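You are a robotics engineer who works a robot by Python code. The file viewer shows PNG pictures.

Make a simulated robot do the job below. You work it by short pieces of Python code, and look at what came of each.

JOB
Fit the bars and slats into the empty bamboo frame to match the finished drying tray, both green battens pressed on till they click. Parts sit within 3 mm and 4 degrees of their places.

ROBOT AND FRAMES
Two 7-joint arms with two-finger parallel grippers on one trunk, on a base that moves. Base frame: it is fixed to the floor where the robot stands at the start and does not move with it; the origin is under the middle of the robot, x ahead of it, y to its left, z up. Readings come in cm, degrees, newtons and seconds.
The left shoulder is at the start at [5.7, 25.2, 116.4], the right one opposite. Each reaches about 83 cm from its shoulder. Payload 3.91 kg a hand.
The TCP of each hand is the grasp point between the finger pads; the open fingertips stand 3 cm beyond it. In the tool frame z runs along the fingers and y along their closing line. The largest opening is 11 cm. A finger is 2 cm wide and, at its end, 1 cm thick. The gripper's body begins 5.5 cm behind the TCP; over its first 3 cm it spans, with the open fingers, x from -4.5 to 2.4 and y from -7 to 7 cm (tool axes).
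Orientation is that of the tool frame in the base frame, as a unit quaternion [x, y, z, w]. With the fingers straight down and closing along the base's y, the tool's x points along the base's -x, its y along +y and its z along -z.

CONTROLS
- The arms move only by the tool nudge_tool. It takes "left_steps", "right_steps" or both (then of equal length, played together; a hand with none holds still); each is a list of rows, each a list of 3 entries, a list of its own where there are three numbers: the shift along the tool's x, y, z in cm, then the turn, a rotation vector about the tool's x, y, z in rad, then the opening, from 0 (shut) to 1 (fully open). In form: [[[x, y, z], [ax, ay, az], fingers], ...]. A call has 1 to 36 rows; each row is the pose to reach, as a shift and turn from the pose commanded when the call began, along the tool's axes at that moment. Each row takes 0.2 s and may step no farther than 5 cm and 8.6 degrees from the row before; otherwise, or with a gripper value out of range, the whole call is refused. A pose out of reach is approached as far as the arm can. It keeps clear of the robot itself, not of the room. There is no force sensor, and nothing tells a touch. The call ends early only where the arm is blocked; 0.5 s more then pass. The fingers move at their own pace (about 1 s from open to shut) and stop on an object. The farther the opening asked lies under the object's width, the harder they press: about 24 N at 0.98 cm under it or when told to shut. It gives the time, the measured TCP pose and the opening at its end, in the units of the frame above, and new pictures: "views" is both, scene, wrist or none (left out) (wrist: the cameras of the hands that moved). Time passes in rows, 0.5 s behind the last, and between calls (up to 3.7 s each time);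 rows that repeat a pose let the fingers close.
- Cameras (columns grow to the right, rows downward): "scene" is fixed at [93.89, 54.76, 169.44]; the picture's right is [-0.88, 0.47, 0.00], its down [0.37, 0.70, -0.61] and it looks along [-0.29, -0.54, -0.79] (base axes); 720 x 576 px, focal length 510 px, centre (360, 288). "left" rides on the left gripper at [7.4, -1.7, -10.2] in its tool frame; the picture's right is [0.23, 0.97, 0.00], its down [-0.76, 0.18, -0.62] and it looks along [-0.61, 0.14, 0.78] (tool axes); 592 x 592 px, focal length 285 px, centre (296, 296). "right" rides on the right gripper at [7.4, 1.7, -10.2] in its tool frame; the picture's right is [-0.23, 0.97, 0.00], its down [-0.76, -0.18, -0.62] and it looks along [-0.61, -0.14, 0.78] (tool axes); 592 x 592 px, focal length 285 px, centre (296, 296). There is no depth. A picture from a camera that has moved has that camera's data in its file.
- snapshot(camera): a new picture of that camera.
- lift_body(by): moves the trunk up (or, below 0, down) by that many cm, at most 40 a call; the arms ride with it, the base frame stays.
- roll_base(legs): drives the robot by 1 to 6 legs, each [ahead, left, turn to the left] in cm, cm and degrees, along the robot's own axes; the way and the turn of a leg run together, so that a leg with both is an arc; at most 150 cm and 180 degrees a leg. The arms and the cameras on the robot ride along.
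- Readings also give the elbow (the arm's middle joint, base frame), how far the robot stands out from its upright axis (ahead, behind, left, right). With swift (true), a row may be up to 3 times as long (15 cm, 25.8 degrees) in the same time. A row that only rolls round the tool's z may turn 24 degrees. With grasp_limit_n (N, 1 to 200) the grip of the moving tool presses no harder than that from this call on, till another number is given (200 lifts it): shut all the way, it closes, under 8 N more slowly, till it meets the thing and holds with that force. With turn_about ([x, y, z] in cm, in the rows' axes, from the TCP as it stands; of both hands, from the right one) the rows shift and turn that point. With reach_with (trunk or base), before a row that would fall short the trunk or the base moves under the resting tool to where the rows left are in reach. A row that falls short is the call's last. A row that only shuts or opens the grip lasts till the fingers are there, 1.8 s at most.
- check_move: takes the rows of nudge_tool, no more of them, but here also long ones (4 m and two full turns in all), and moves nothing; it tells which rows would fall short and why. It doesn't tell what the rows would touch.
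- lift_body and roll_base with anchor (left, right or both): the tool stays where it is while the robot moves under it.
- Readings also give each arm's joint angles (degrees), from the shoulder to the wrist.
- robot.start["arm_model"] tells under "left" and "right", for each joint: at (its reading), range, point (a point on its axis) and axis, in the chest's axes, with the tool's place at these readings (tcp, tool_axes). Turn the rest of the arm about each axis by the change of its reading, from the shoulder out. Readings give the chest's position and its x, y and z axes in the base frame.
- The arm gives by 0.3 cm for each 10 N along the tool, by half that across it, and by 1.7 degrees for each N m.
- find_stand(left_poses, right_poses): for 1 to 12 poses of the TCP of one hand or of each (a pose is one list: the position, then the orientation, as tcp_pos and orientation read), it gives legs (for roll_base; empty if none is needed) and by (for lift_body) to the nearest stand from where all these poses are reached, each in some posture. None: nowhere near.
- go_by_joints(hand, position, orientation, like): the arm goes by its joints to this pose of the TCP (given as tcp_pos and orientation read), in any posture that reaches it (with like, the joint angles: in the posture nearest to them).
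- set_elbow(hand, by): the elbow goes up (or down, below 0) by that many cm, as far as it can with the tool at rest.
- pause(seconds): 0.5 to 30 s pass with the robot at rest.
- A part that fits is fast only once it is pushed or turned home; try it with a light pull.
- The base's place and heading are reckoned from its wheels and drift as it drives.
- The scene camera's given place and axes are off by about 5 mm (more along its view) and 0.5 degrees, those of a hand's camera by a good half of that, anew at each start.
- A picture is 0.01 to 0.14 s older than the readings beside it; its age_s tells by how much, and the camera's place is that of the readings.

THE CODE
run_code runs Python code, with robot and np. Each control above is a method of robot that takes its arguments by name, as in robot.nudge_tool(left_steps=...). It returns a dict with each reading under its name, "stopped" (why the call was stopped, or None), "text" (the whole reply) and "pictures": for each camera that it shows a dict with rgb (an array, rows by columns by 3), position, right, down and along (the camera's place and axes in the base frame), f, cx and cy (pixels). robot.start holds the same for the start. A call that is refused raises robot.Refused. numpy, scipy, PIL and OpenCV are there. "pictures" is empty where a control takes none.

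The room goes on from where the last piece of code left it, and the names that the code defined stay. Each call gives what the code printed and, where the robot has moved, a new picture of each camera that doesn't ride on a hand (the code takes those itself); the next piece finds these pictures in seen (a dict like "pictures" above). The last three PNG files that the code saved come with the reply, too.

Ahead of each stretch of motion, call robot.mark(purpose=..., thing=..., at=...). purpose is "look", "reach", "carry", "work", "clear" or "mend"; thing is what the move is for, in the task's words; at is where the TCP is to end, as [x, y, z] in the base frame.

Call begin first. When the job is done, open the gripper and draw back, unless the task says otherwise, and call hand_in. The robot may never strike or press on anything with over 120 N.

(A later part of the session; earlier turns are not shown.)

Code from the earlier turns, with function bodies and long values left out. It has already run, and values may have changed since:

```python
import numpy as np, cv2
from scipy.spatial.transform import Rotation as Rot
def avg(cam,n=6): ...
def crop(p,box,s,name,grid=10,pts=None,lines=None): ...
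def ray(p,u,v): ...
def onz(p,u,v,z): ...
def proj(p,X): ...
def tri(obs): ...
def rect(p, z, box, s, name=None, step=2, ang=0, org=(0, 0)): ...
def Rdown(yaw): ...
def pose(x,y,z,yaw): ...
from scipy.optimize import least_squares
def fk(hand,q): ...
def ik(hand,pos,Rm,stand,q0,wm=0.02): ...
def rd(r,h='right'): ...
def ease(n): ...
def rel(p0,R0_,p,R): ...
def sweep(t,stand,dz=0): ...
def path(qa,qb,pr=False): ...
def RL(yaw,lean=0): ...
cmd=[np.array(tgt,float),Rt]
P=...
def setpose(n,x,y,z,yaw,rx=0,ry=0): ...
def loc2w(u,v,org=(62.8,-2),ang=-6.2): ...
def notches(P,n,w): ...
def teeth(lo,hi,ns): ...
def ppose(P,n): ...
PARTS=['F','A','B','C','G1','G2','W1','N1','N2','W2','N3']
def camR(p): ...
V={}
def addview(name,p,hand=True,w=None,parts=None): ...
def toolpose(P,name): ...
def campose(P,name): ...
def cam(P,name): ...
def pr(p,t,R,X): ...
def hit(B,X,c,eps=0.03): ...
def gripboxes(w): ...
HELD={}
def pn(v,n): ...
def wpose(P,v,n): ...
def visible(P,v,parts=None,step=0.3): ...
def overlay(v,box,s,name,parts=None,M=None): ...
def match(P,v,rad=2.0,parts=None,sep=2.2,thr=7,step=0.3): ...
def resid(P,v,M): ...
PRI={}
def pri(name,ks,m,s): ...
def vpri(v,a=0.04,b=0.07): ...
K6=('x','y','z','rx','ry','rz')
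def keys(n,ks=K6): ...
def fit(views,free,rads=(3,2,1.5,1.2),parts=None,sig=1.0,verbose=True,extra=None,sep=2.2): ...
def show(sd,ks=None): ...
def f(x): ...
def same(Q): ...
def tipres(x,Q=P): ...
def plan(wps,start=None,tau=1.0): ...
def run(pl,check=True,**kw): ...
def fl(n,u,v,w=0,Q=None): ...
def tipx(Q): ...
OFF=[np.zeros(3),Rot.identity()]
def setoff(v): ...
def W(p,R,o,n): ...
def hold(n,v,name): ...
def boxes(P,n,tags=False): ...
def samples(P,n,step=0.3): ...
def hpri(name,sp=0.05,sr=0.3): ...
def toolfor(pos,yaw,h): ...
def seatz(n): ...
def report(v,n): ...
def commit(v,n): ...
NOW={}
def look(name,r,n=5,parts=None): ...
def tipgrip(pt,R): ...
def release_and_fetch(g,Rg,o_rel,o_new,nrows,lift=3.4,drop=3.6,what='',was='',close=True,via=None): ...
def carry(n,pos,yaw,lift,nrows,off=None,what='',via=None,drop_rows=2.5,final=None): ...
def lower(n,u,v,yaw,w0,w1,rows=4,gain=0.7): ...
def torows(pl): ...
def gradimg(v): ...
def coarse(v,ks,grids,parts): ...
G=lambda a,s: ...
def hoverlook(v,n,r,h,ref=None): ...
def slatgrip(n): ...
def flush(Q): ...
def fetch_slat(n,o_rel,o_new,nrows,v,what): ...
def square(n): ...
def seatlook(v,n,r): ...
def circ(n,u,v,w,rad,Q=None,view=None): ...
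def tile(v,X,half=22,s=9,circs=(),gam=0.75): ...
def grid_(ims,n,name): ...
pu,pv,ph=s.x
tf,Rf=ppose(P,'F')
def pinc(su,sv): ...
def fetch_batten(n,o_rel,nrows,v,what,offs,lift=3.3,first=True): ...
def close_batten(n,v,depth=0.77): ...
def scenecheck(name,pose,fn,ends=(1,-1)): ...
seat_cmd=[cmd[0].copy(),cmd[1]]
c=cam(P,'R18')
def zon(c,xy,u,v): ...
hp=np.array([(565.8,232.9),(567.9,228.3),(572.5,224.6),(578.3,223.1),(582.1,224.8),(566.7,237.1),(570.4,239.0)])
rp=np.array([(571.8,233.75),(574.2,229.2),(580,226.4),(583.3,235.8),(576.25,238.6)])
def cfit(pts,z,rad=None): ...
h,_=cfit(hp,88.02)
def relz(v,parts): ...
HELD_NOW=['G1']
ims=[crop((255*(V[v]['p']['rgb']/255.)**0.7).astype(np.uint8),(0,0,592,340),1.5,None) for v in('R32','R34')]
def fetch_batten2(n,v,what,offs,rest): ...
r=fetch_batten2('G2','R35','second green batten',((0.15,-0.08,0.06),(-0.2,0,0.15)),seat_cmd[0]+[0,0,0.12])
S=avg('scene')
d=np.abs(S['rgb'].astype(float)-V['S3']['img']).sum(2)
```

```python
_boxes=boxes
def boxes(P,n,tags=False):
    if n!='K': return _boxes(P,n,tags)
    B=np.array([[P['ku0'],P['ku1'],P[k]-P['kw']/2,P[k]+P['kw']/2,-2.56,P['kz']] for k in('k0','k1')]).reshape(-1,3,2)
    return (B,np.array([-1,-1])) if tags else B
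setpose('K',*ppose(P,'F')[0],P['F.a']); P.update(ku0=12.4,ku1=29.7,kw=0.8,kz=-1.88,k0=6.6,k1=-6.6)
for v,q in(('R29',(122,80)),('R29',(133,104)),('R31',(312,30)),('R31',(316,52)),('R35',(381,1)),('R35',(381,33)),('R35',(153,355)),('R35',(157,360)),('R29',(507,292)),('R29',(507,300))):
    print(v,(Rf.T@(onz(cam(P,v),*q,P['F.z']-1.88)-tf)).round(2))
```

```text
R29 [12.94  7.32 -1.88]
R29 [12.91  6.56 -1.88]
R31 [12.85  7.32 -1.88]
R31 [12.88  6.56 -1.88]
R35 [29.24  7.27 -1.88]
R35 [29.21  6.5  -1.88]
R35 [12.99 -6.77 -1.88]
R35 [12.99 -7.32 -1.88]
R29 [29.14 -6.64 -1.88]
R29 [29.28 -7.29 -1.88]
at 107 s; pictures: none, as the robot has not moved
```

```python
P.update(ku0=12.9,ku1=29.22,kw=0.78,kz=-1.88,k0=6.93,k1=-6.93)
PARTS.append('K'); V['R4']['parts']=None
sd=fit(['R2','R3','R4','R5','R7','R10','R29','R30','R31'],['ku0','ku1','kw','kz','k0','k1'],rads=(2,1.2),parts=['K'],sig=0.7); show(sd)
sd=fit(['R35'],keys('R35'),rads=(3,2,1.2),parts=['K','G2','G1'],sig=0.7); show(sd); setoff('R35'); hold('G2','R35','G2@'); del HELD[('R35','G2')]
r=close_batten('G2','R36')
g2=V['R36']['p']['rgb']; V['R36']['p']['rgb']=(255*(g2/255.)**0.65).astype(np.uint8); overlay('R36',(0,0,440,380),3,'a.png'); V['R36']['p']['rgb']=g2
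```

```text
R2 {'K': (22, 0.09)}
R3 {'K': (44, 0.23)}
R4 {'K': (9, 0.31)}
R5 {'K': (51, 0.33)}
R7 {'K': (74, 0.28)}
R10 {'K': (39, 0.15)}
R29 {'K': (28, 0.23)}
R30 {'K': (28, 0.23)}
R31 {'K': (120, 0.15)}
ku0 12.855(0.018); ku1 29.293(0.032); kw 0.756(0.005); kz -1.945(0.010); k0 6.962(0.002); k1 -7.061(0.007)
R35 {'K': (40, 0.13), 'G2': (48, 0.12), 'G1': (30, 0.24)}
R35.x 0.028(0.007); R35.y 0.051(0.007); R35.z -0.043(0.020); R35.rx 0.010(0.077); R35.ry -0.016(0.071); R35.rz 0.014(0.036)
offset [ 0.197 -0.052 -0.091] [-0.14  0.19  0.34]
G2@ [0.966, -0.034, 2.079, 179.96, 0.195, 90.188]
rows 3 step 0.2/0.2 stopped None | pos [87.14 -5.02 88.92] err [ 0.14  0.22 -0.06] rot err [-0.08  0.19  0.21] w 1.71 q [108.3, 7.1, -97.6, 34.4, -86.2, 80.7, -48.2] t 107.9
R36 cam-derived tool err [ 0.168 -0.186 -0.001] [-0.13  0.23  0.16]
coarse ['R36.x', 'R36.y', 'R36.z'] [ 0.05 -0.    0.1 ] score 3579
R36 {'G1': (30, 0.27), 'N3': (9, 0.1), 'K': (42, 0.07)}
R36.x 0.105(0.019); R36.y 0.133(0.007); R36.z 0.012(0.020); R36.rx 0.009(0.078); R36.ry -0.007(0.074); R36.rz 0.048(0.035)
offset [ 0.273 -0.052  0.012] [-0.12  0.22  0.21]
G2@ [0.992, -0.071, 2.334, 179.97, 0.115, 89.947]
R36 {'G2': (38, 0.13)}
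G2@.x 0.992(0.020); G2@.y -0.025(0.010); G2@.z 2.340(0.029); G2@.rx 179.943(0.147); G2@.ry 0.005(0.150); G2@.a 90.053(0.082)
at 108 s; pictures: scene, a.png
```

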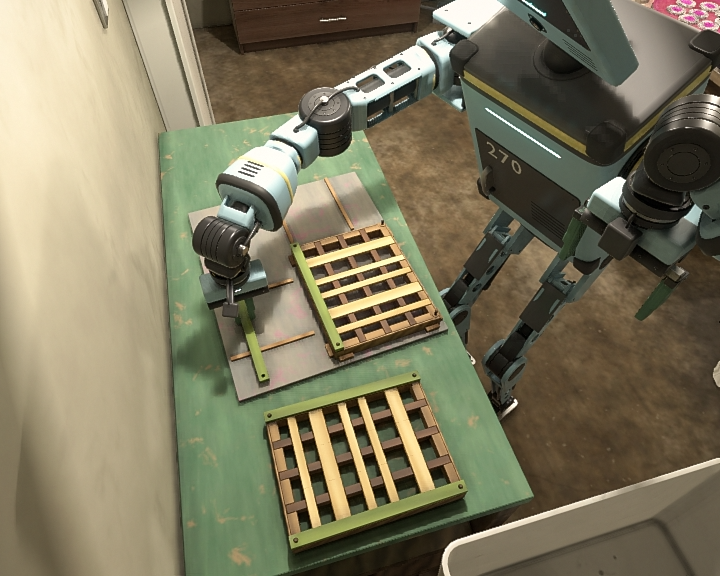

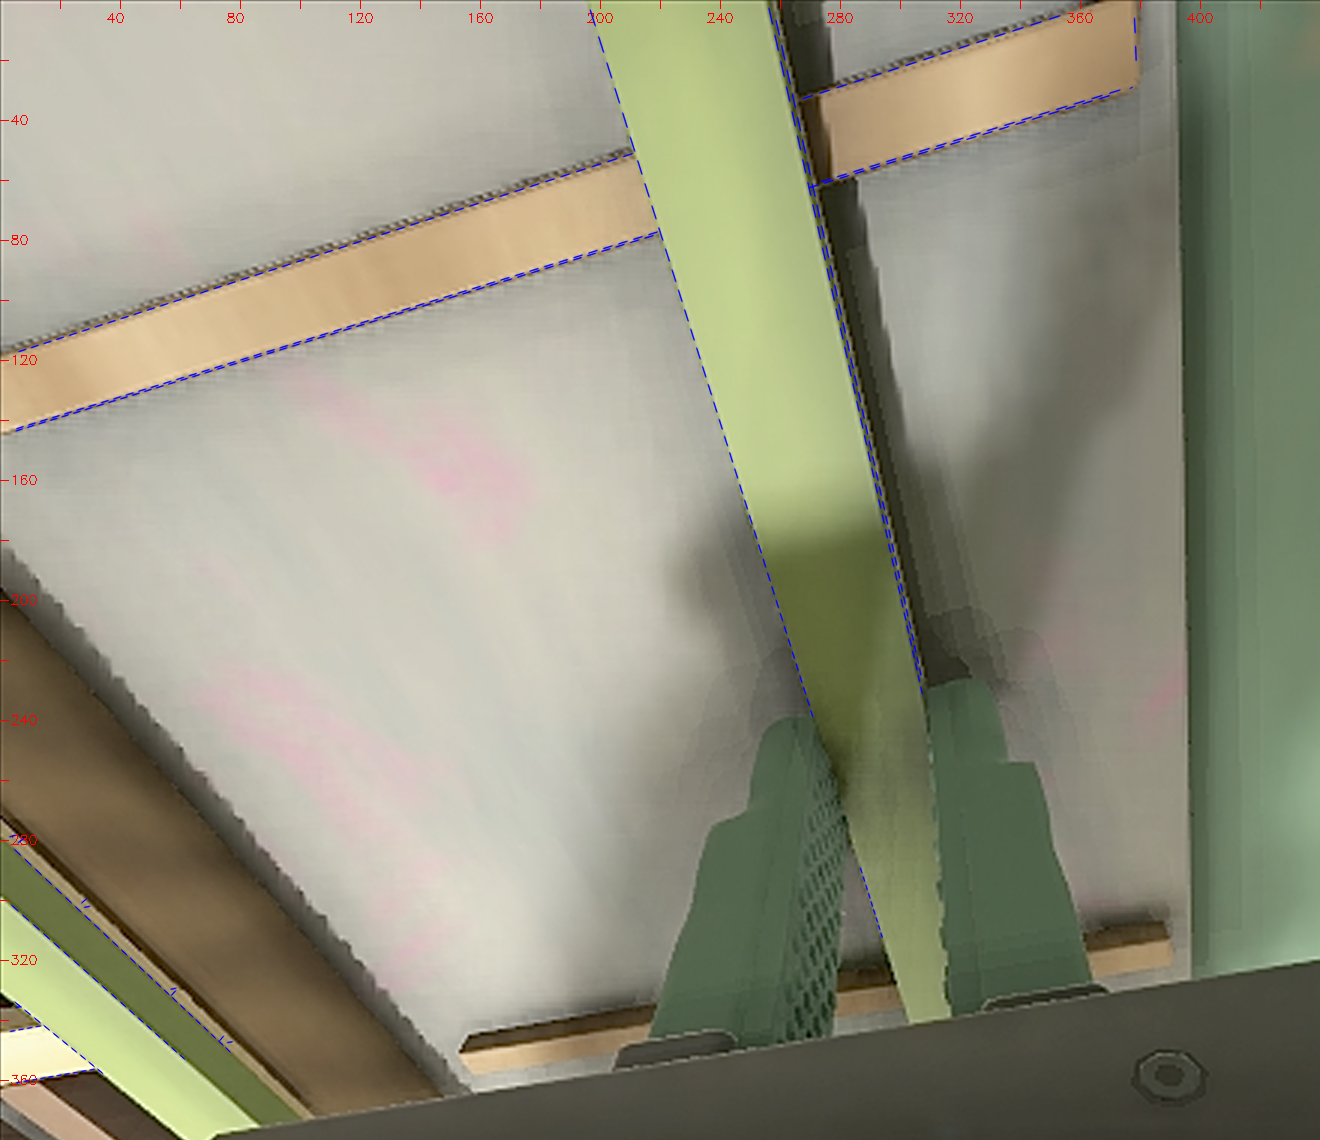

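```python
r=carry('G2',fl('F',-pu,0,2.8),P['F.a'],5.2,10,off=((-0.02,-0.08,0.0),(-0.1,0,0.1)),what='second green batten onto the near pins',final=1.7,drop_rows=2)
hoverlook('R37','G2',r,'G2@'); print('target u',-pu)
g2=V['R37']['p']['rgb']; V['R37']['p']['rgb']=(255*(g2/255.)**0.65).astype(np.uint8); overlay('R37',(0,0,592,380),2.5,'a.png'); V['R37']['p']['rgb']=g2
t,R=wpose(P,'R37','G2'); e=Rot.from_matrix(R).as_euler('xyz',degrees=True); setpose('tmp',*t,e[2],e[0],e[1])
scenecheck('S5','tmp','b.png')
```

```text
rows 17 step 3.4/0.0 stopped None | pos [52.73 -1.62 92.79] err [-0.06 -0.01 -0.02] rot err [-0.15  0.16 -0.  ] w 1.71 q [116.8, 24.8, -102.2, 126.7, -94.4, 79.5, 26.5] t 111.6
R37 cam-derived tool err [-0.144 -0.07  -0.027] [-0.18  0.22  0.2 ]
coarse ['R37.x', 'R37.y', 'R37.z'] [-0.05 -0.05 -0.1 ] score 11887
R37 {'F': (28, 0.1), 'A': (40, 0.08), 'B': (62, 0.21), 'C': (71, 0.16), 'W1': (51, 0.31), 'N2': (113, 0.5), 'W2': (20, 0.39), 'N3': (102, 0.15)}
R37.x 0.054(0.007); R37.y -0.032(0.008); R37.z -0.061(0.014); R37.rx -0.047(0.064); R37.ry -0.007(0.058); R37.rz -0.113(0.030)
offset [-0.091 -0.101 -0.088] [-0.23  0.21  0.09]
R37 {'G2': (41, 0.28)}
G2@.x 0.992(0.020); G2@.y -0.020(0.011); G2@.z 2.327(0.029); G2@.rx 179.970(0.147); G2@.ry 0.001(0.150); G2@.a 90.092(0.080)
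G2 in frame: u,v,w [-10.2    -0.034   2.722] rx,ry,yaw [-0.12  0.2  -0.05]
target u -10.128659318864628
at 112 s; pictures: scene, a.png, b.png
```

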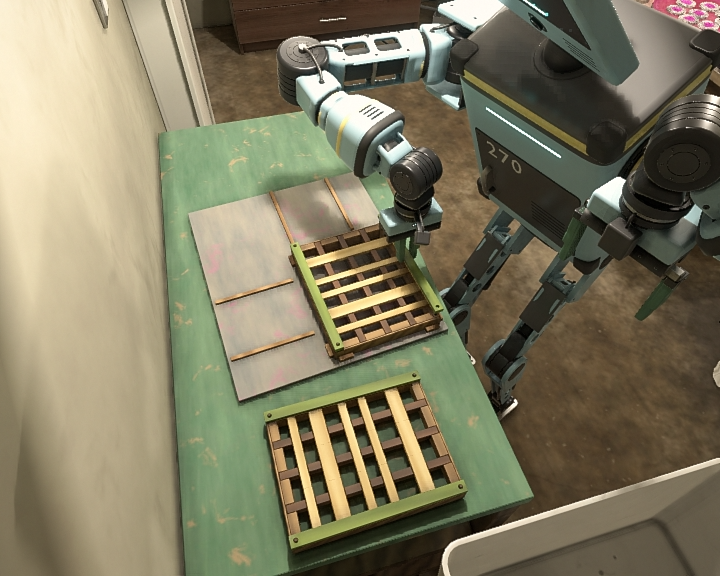

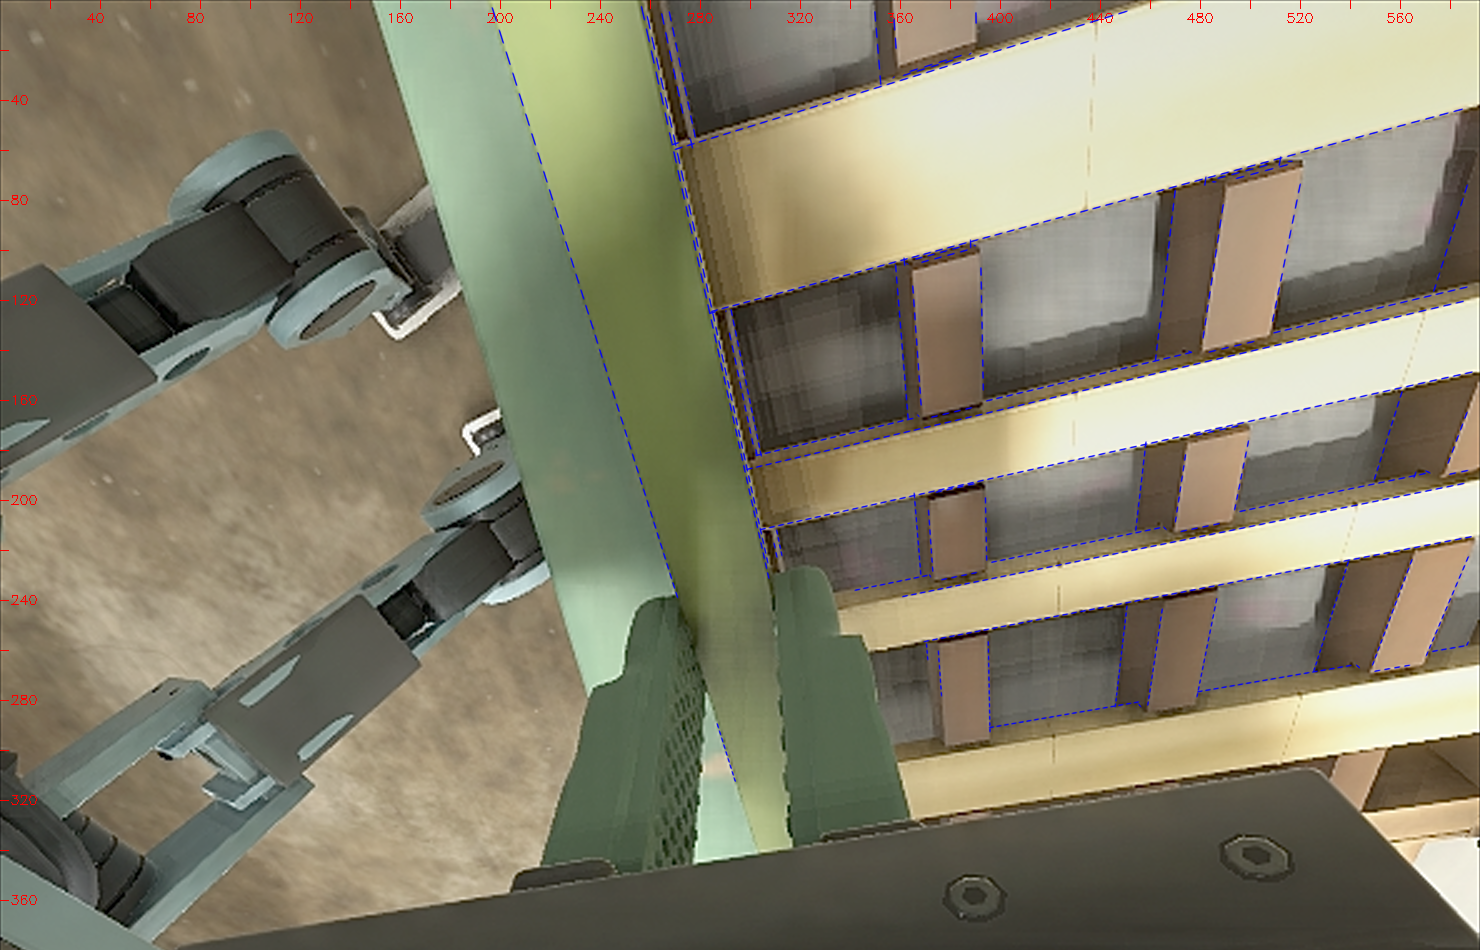

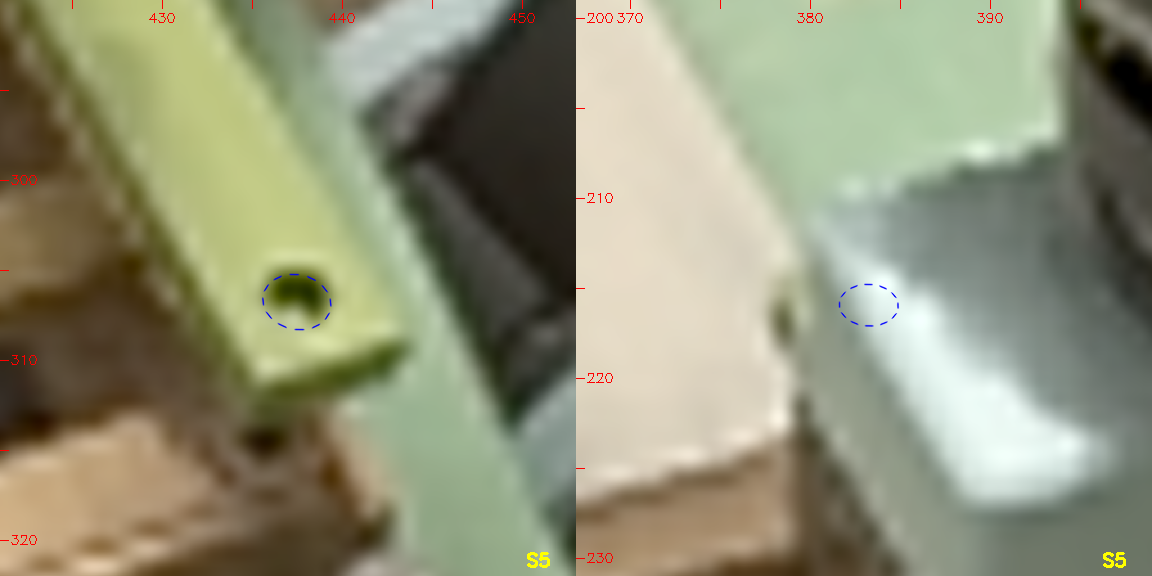

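```python
r=lower('G2',-pu+0.01,0.01,P['F.a'],2.55,1.02,rows=4)
l,e=seatlook('R38','G2',r)
t,R=wpose(P,'R38','G2'); e=Rot.from_matrix(R).as_euler('xyz',degrees=True); setpose('tmp',*t,e[2],e[0],e[1])
scenecheck('S6','tmp','b.png')
g2=V['R38']['p']['rgb']; V['R38']['p']['rgb']=(255*(g2/255.)**0.65).astype(np.uint8); overlay('R38',(100,0,592,380),2.3,'a.png'); V['R38']['p']['rgb']=g2
```

```text
rows 7 step 0.4/0.1 stopped None | pos [52.85 -1.56 91.25] err [-0.02  0.02  0.14] rot err [-0.13  0.39 -0.04] w 1.71 q [115.1, 24.6, -103.5, 126.0, -96.7, 78.6, 26.3] t 113.3
R38 cam-derived tool err [-0.049 -0.099  0.255] [-0.16  0.38  0.22]
coarse ['R38.x', 'R38.y', 'R38.z'] [ 0.05 -0.05  0.2 ] score 8740
R38 {'F': (16, 0.09), 'A': (19, 0.16), 'B': (55, 0.16), 'C': (62, 0.12), 'W1': (47, 0.35), 'N2': (97, 0.52), 'N3': (93, 0.16)}
offset [-0.036 -0.103  0.094] [-0.22  0.35  0.08]
G2 in frame: u,v,w [-10.07    0.013   1.202] rx,ry,yaw [-0.04  0.2  -0.02]
at 113 s; pictures: scene, b.png, a.png
```

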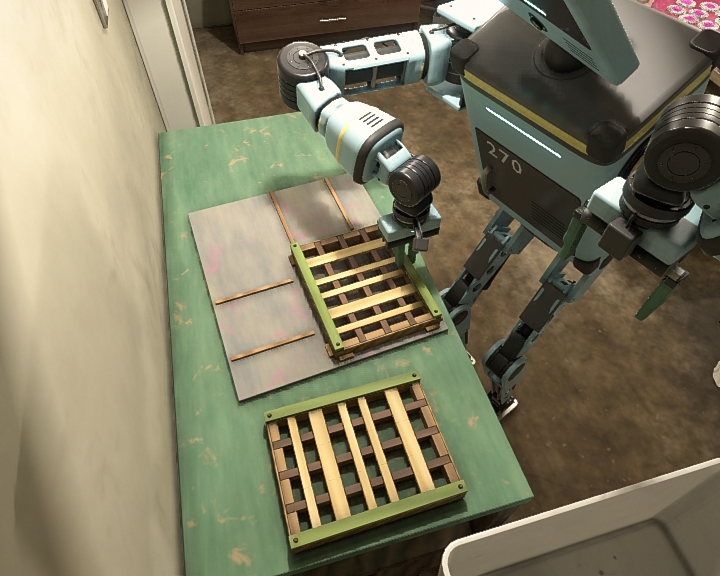

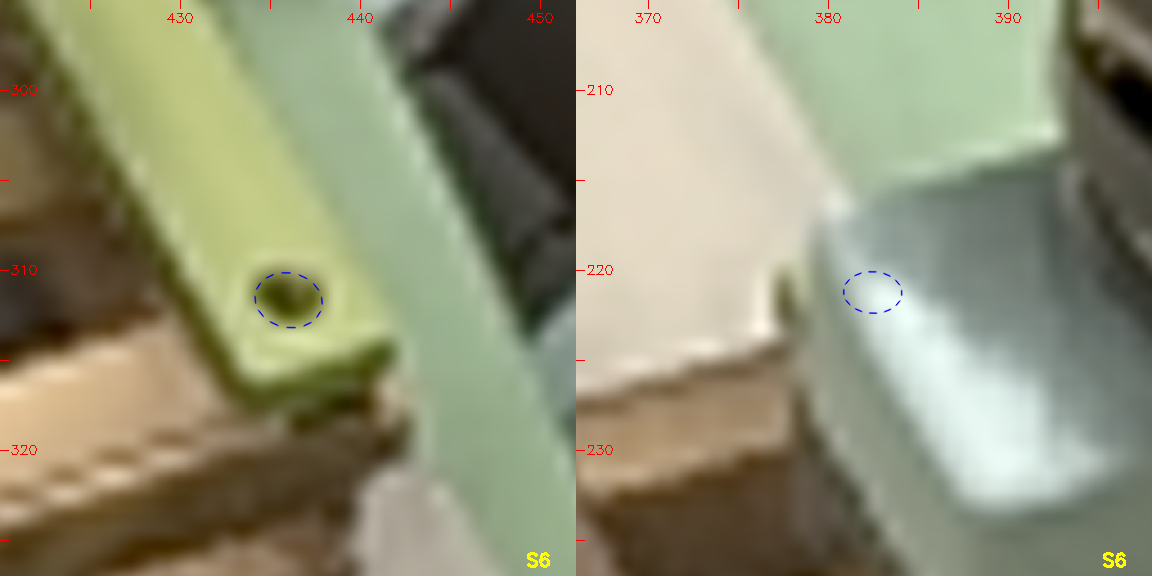

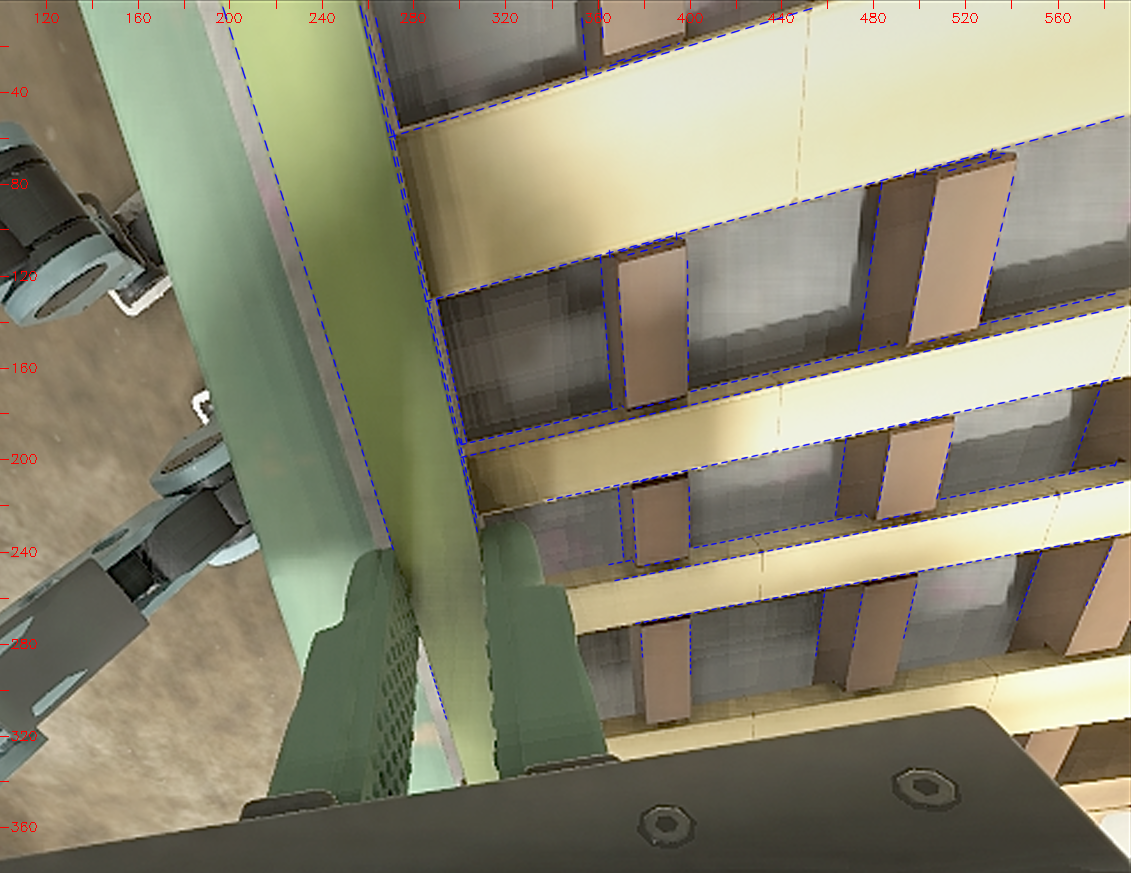

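```python
seat_cmd=[cmd[0].copy(),cmd[1]]
robot.mark(purpose='work',thing='press the second green batten home',at=list(map(float,cmd[0]+OFF[0]-[0,0,0.08])))
r=run(plan([(cmd[0]-[0,0,0.66],cmd[1],0,3)],tau=0.5))
OFF[0][2]+=0.6
l,e=seatlook('R39','G2',r)
t,R=wpose(P,'R39','G2'); e=Rot.from_matrix(R).as_euler('xyz',degrees=True); setpose('tmp',*t,e[2],e[0],e[1])
scenecheck('S7','tmp','b.png')
def diffim(a,b,box,s): 
    d=np.abs(V[a]['img']-V[b]['img']).sum(2); return crop(np.clip(d*1.5,0,255).astype(np.uint8)[...,None].repeat(3,2),box,s,None)
grid_([crop(V['R39']['p'],(100,0,592,340),1.8,None),diffim('R38','R39',(100,0,592,340),1.8)],2,'a.png')
```

```text
rows 4 step 0.2/0.0 stopped None | pos [52.82 -1.56 91.11] err [-0.05  0.02  0.66] rot err [ 0.02  0.22 -0.04] w 1.71 q [114.9, 24.6, -103.6, 125.9, -97.0, 78.6, 26.3] t 114.2
R39 cam-derived tool err [-0.055 -0.068  0.719] [-0.1   0.16  0.19]
coarse ['R39.x', 'R39.y', 'R39.z'] [-0.1 -0.   0. ] score 9008
R39 {'F': (16, 0.1), 'A': (16, 0.22), 'B': (57, 0.16), 'C': (63, 0.15), 'W1': (48, 0.32), 'N2': (97, 0.52), 'N3': (92, 0.15)}
offset [-0.104 -0.085  0.637] [-0.18  0.18  0.05]
G2 in frame: u,v,w [-10.132   0.027   1.086] rx,ry,yaw [ 0.02  0.03 -0.05]
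at 114 s; pictures: scene, b.png, a.png
```

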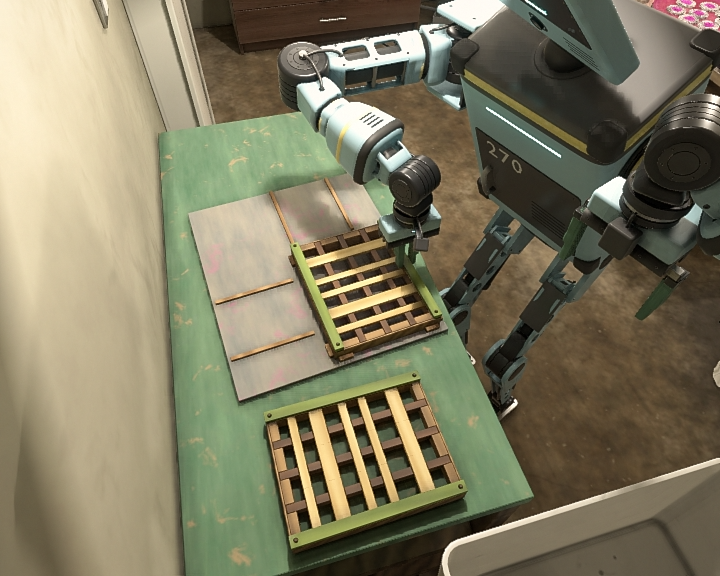

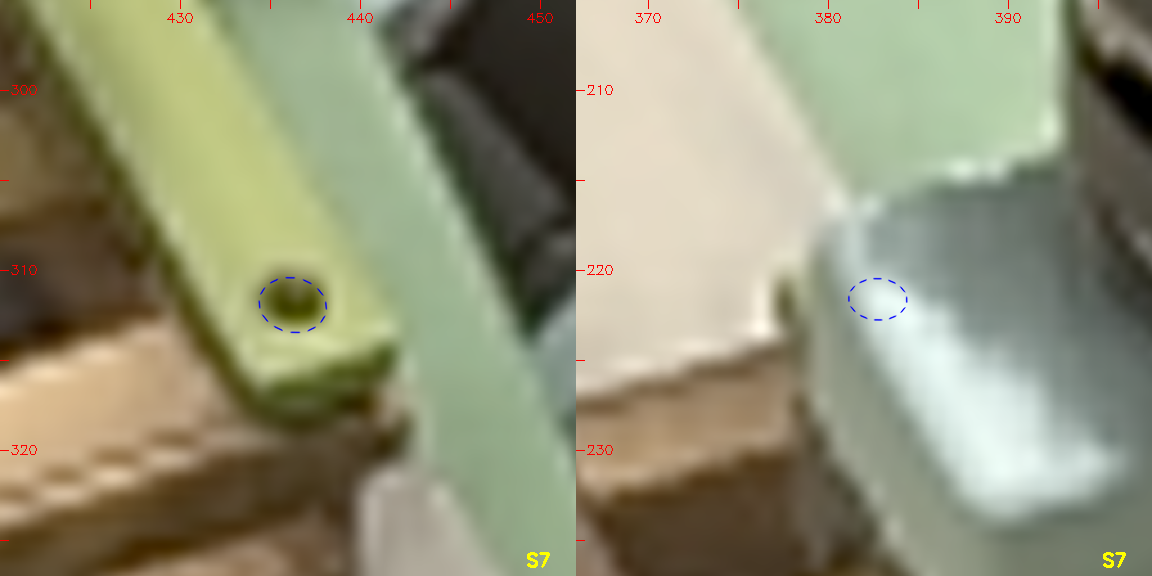

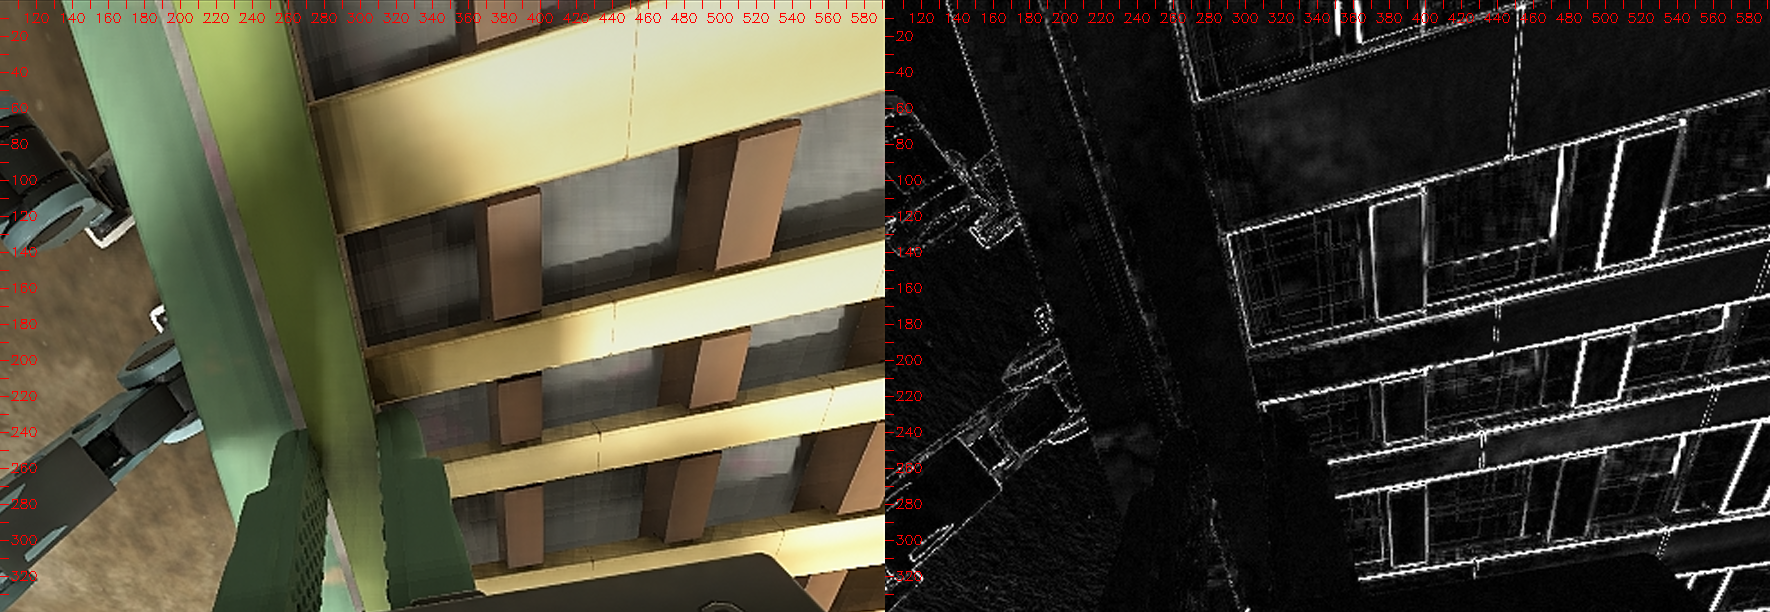

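```python
rest=cmd[0]+[0,0,0.72]
robot.mark(purpose='work',thing='light pull on the second green batten',at=list(map(float,rest+[0,0,0.3])))
r=run(plan([(rest+[0,0,0.33],cmd[1],0,3)],tau=0.5))
OFF[0][2]=-0.3
look('R40',r); HELD[('R40','G2')]='G2@'; HELD_NOW=['G2']
relz('R40',['F','A','B','C','W1','N1','N2','N3','W2']); setoff('R40')
grid_([crop(V['R40']['p'],(100,0,592,340),1.8,None),diffim('R40','R39',(100,0,592,340),1.8)],2,'a.png')
scenecheck('S8','tmp','b.png')
grid_([crop(V['S8']['p'],(270,200,460,380),4,None),diffim('S8','S7',(270,200,460,380),4)],2,'b.png')
```

```text
rows 4 step 0.4/0.0 stopped None | pos [52.9  -1.77 91.44] err [ 0.03 -0.19 -0.06] rot err [0.11 0.29 0.05] w 1.71 q [115.1, 24.9, -103.2, 126.2, -96.6, 78.8, 26.1] t 115.5
R40 cam-derived tool err [ 0.047 -0.079 -0.132] [0.05 0.36 0.16]
coarse ['R40.x', 'R40.y', 'R40.z'] [ 0.05 -0.05 -0.  ] score 8607
R40 {'F': (16, 0.19), 'A': (20, 0.11), 'B': (58, 0.19), 'C': (61, 0.12), 'W1': (48, 0.28), 'N2': (100, 0.44), 'N3': (92, 0.15)}
G2 in frame: u,v,w [-10.122   0.043   1.123] rx,ry,yaw [-0.19 -0.26 -0.21]
offset [-0.106 -0.06  -0.373] [-0.41 -0.09 -0.11]
at 115 s; pictures: scene, a.png, b.png
```

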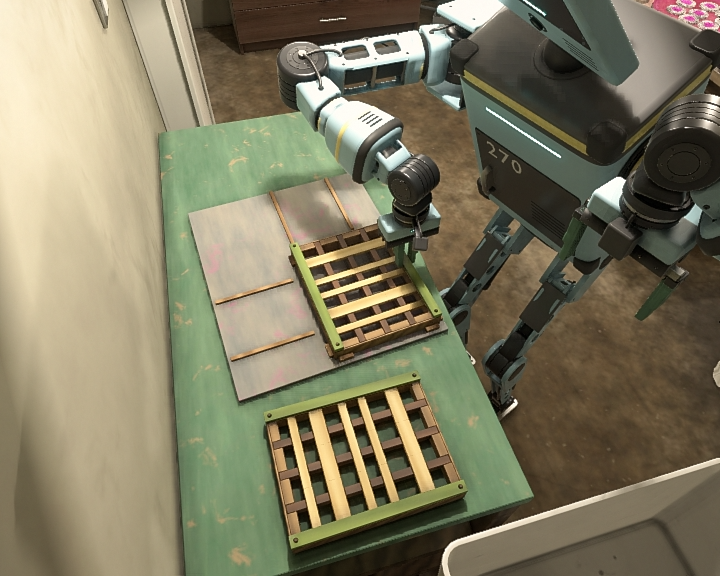

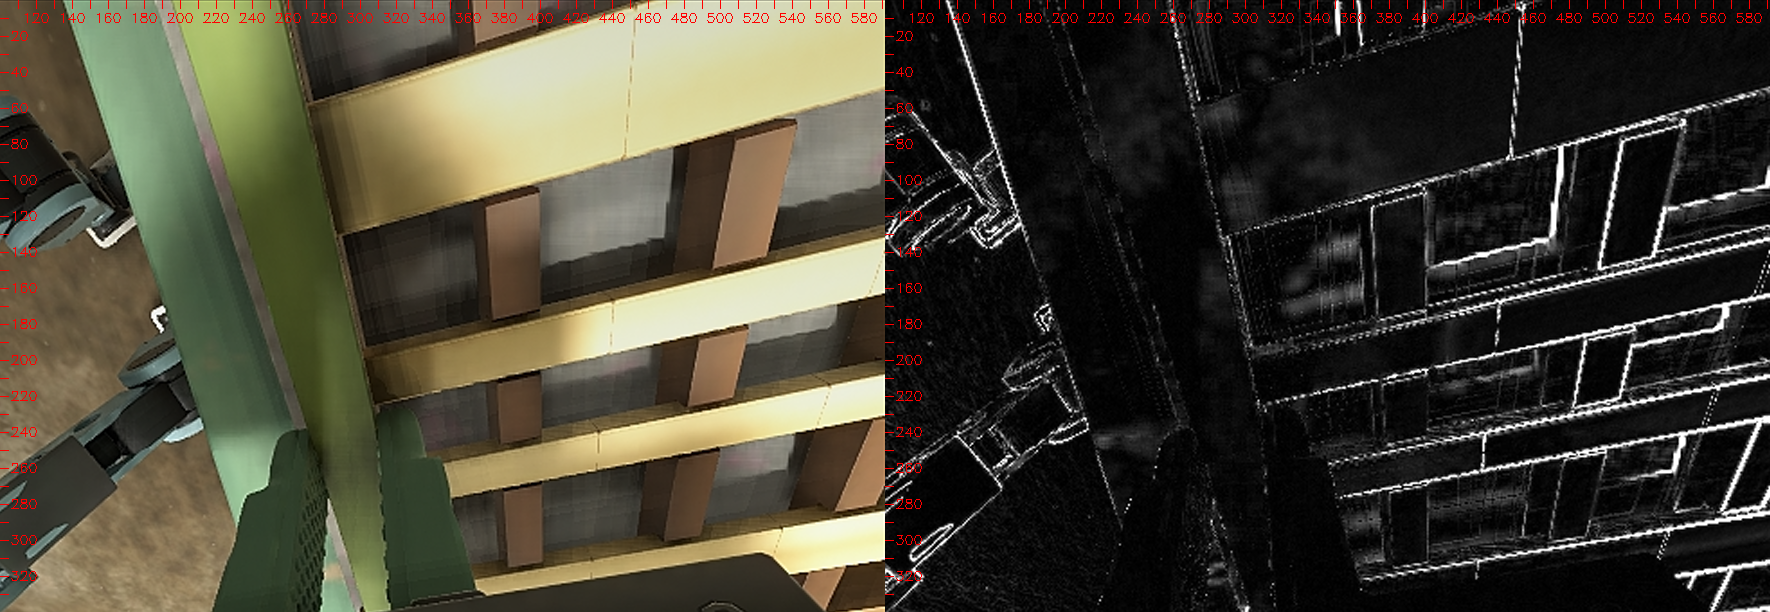

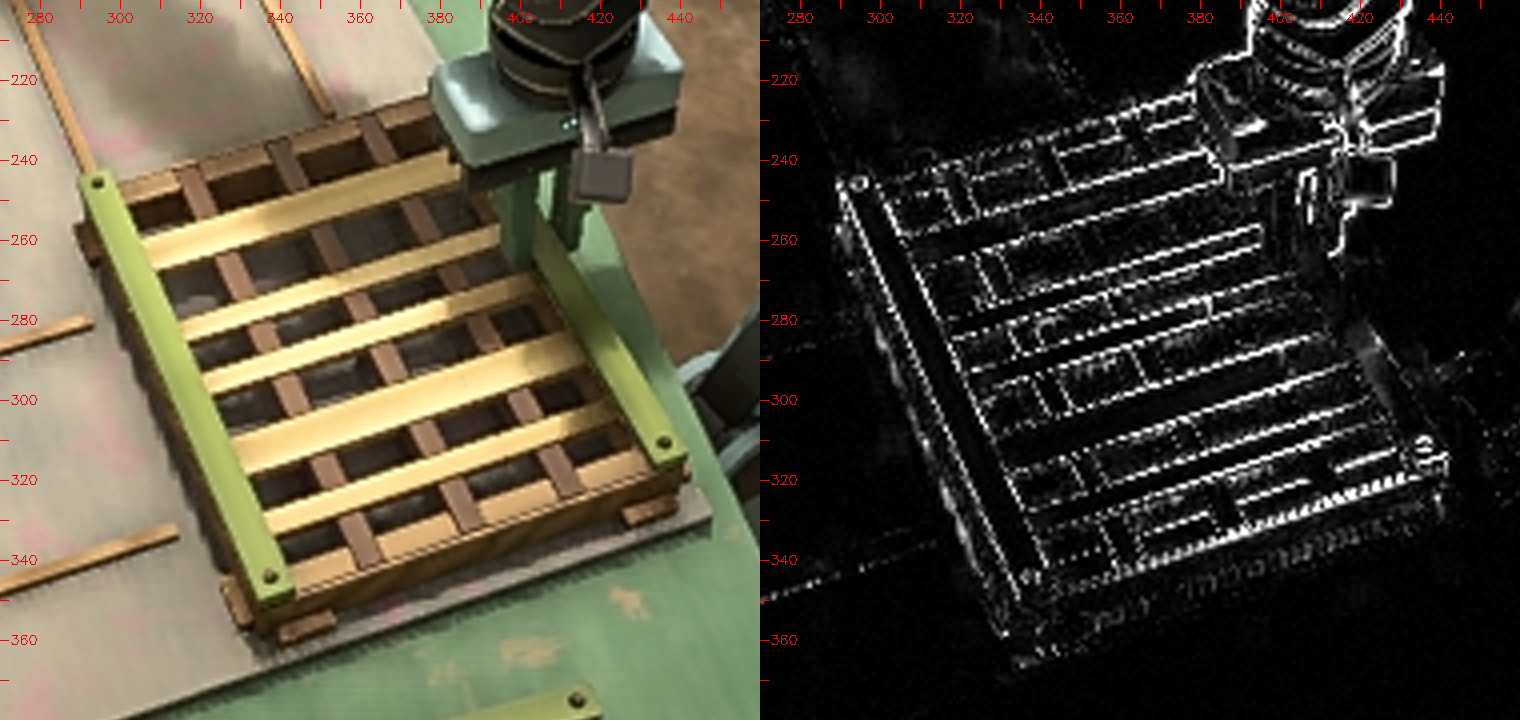

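```python
tray=['F','A','B','C','W1','N1','N2','N3','W2']
for v in('R31','R32','R33','R34'):
    res=[]
    for parts in (tray,['G2','K']):
        for k in ('x','y','z'): PRI[v+'.'+k]=(P[v+'.'+k],0.5)
        for k in ('rx','ry','rz'): PRI[v+'.'+k]=(P[v+'.'+k],0.02 if parts!=tray else 0.3)
        if parts!=tray:
            keep={k:P[k] for k in keys(v)}
            for k in ('rx','ry','rz'): PRI[v+'.'+k]=(0,0.08)
        fit([v],keys(v),rads=(2.5,1.5,1.2),parts=parts,sig=0.5,verbose=False)
        t,R=toolpose(P,v); res.append((t+R@[0,0,2.2],np.degrees((Rot.from_matrix(R)*RL(P['F.a']-90).inv()).as_rotvec())))
    P.update(keep)
    print(v,'vs tray',res[0][0].round(3),res[0][1].round(2),'| vs table',res[1][0].round(3),res[1][1].round(2),'| diff',(res[1][0]-res[0][0]).round(3))
# G1 height above the lip, from the side view
for v in('R35','R36'):
    g=(255*(V[v]['p']['rgb']/255.)**0.7).astype(np.uint8)
ims=[crop((255*(V['R36']['p']['rgb']/255.)**0.7).astype(np.uint8),(0,230,150,390),7,None,grid=10)]
grid_(ims,1,'a.png')
S=V['S6']['p']; ims=[crop((255*(V[v]['p']['rgb']/255.)**0.7).astype(np.uint8),(x-12,y-12,x+12,y+12),16,None,grid=5) for v in('S6','S7') for x,y in((338,345),(295,246),(436,312))]; grid_(ims,3,'b.png')
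```

```text
R31 vs tray [72.889 -3.76  90.467] [-0.2  -0.09 -0.34] | vs table [72.915 -3.778 90.437] [-0.14 -0.04 -0.36] | diff [ 0.026 -0.018 -0.03 ]
R32 vs tray [72.905 -3.745 88.806] [-0.25 -0.14  0.15] | vs table [72.91  -3.747 88.782] [-0.13 -0.09  0.15] | diff [ 0.005 -0.002 -0.023]
R33 vs tray [72.904 -3.745 88.8  ] [-0.22 -0.25  0.15] | vs table [72.92  -3.745 88.786] [-0.12 -0.15  0.11] | diff [ 0.016  0.    -0.014]
R34 vs tray [72.906 -3.745 88.806] [-0.26 -0.19  0.17] | vs table [72.914 -3.738 88.829] [-0.18 -0.2   0.14] | diff [0.008 0.007 0.024]
at 115 s; pictures: a.png, b.png
```

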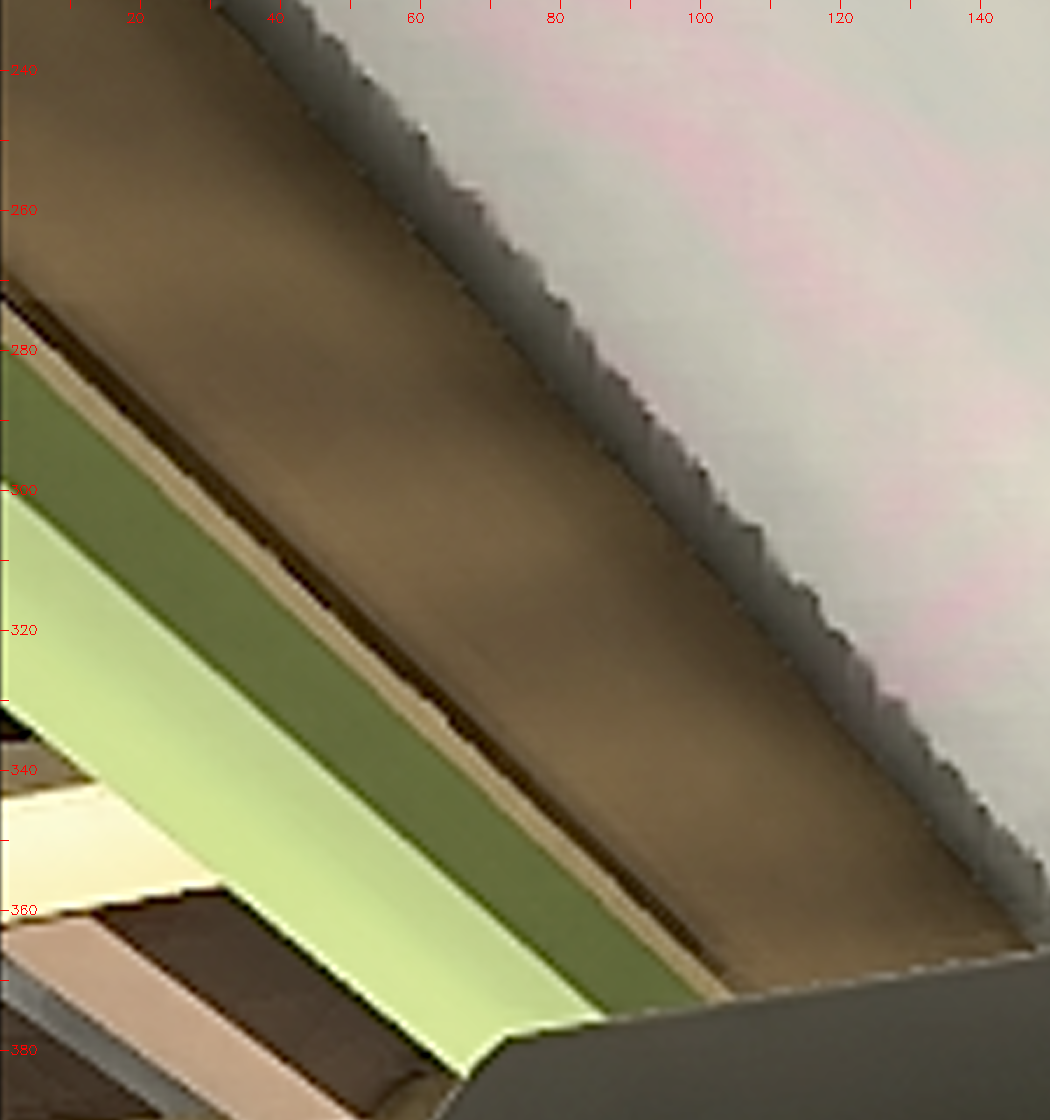

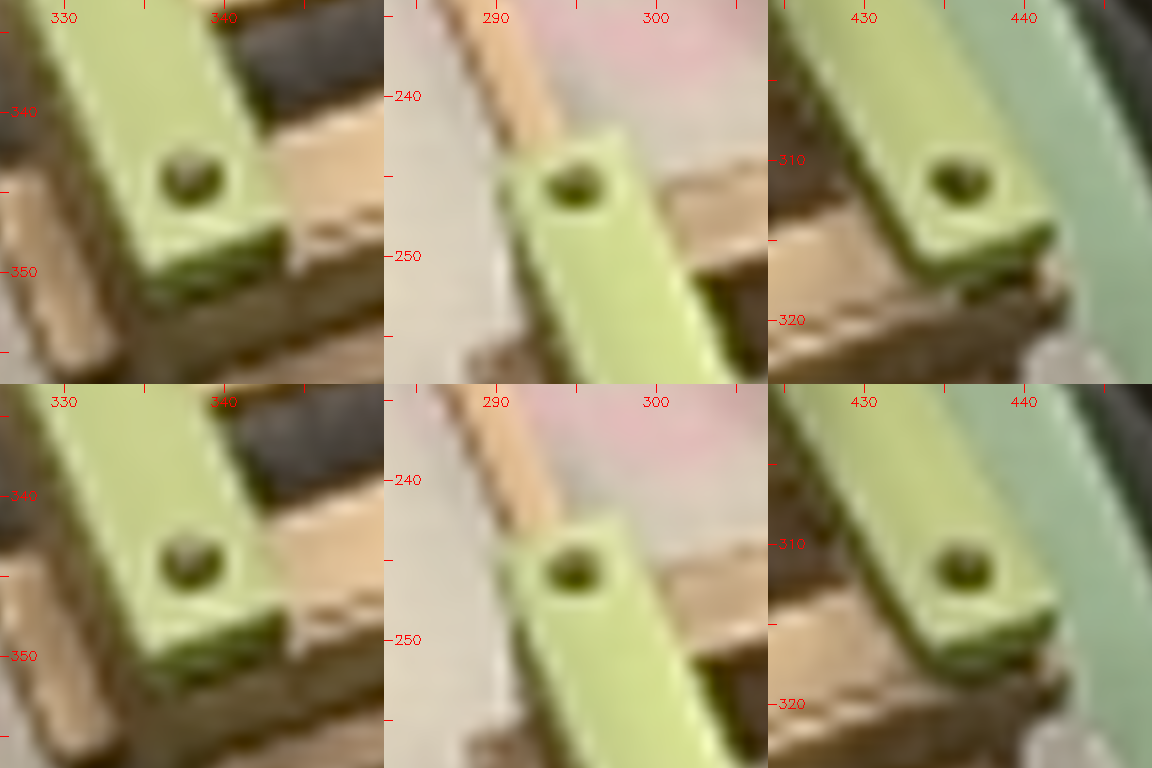

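```python
setpose('G2s',*fl('F',-pu,0,1.11),P['F.a']); NOW['G2']='G2s'
Rn=cmd[1]; rest2=rest-[0,0,0.05]
OFF[0]=np.array([0,-0.1,0.]); OFF[1]=Rot.identity()
end=np.array([64,-6.3,105.])
pl0=[(rest2,Rn,0.0),(rest2,Rn,0.0),(rest2,Rn,3.0),(rest2,Rn,3.0)]
pl=plan([(rest2+[0,0,3.5],Rn,3.0,2),(end,RL(-96,24),11,6)],start=(rest2,Rn,3.0),tau=0.8)
robot.mark(purpose='clear',thing='finished drying tray',at=list(map(float,end)))
r=run(pl0+pl)
look('R41',r,n=10)
v='R41'; t,_=toolpose(P,v); d=cmd[0]+OFF[0]-t
for k,x in zip('xyz',d): P[v+'.'+k]=float(x)
coarse(v,keys(v,'xyz'),(G(.3,.1),G(.3,.1),G(.2,.1)),tray); vpri(v,0.3,0.3)
sd=fit([v],keys(v),rads=(2,1.5,1.2),parts=tray,sig=0.7); setoff(v)
crop(V[v]['p'],(100,0,480,360),4,'a.png',grid=20); overlay(v,(100,0,480,360),4,'b.png')
```

```text
rows 14 step 2.6/3.8 stopped None | pos [ 64.03  -6.34 105.09] err [ 0.03 -0.04  0.09] rot err [ 0.02 -0.23  0.07] w 11.0 q [121.9, 48.7, -87.6, 119.9, -79.9, 70.5, -4.3] t 118.9
R41 cam-derived tool err [ 0.056 -0.173  0.051] [-0.1  -0.16  0.35]
coarse ['R41.x', 'R41.y', 'R41.z'] [0.  0.  0.1] score 34882
R41 {'F': (177, 0.11), 'A': (42, 0.12), 'B': (109, 0.14), 'C': (45, 0.24), 'W1': (52, 0.14), 'N1': (153, 0.11), 'N2': (42, 0.16), 'N3': (123, 0.18), 'W2': (48, 0.21)}
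offset [-0.074 -0.204  0.061] [ 0.27 -0.15  0.21]
at 119 s; pictures: scene, a.png, b.png
```

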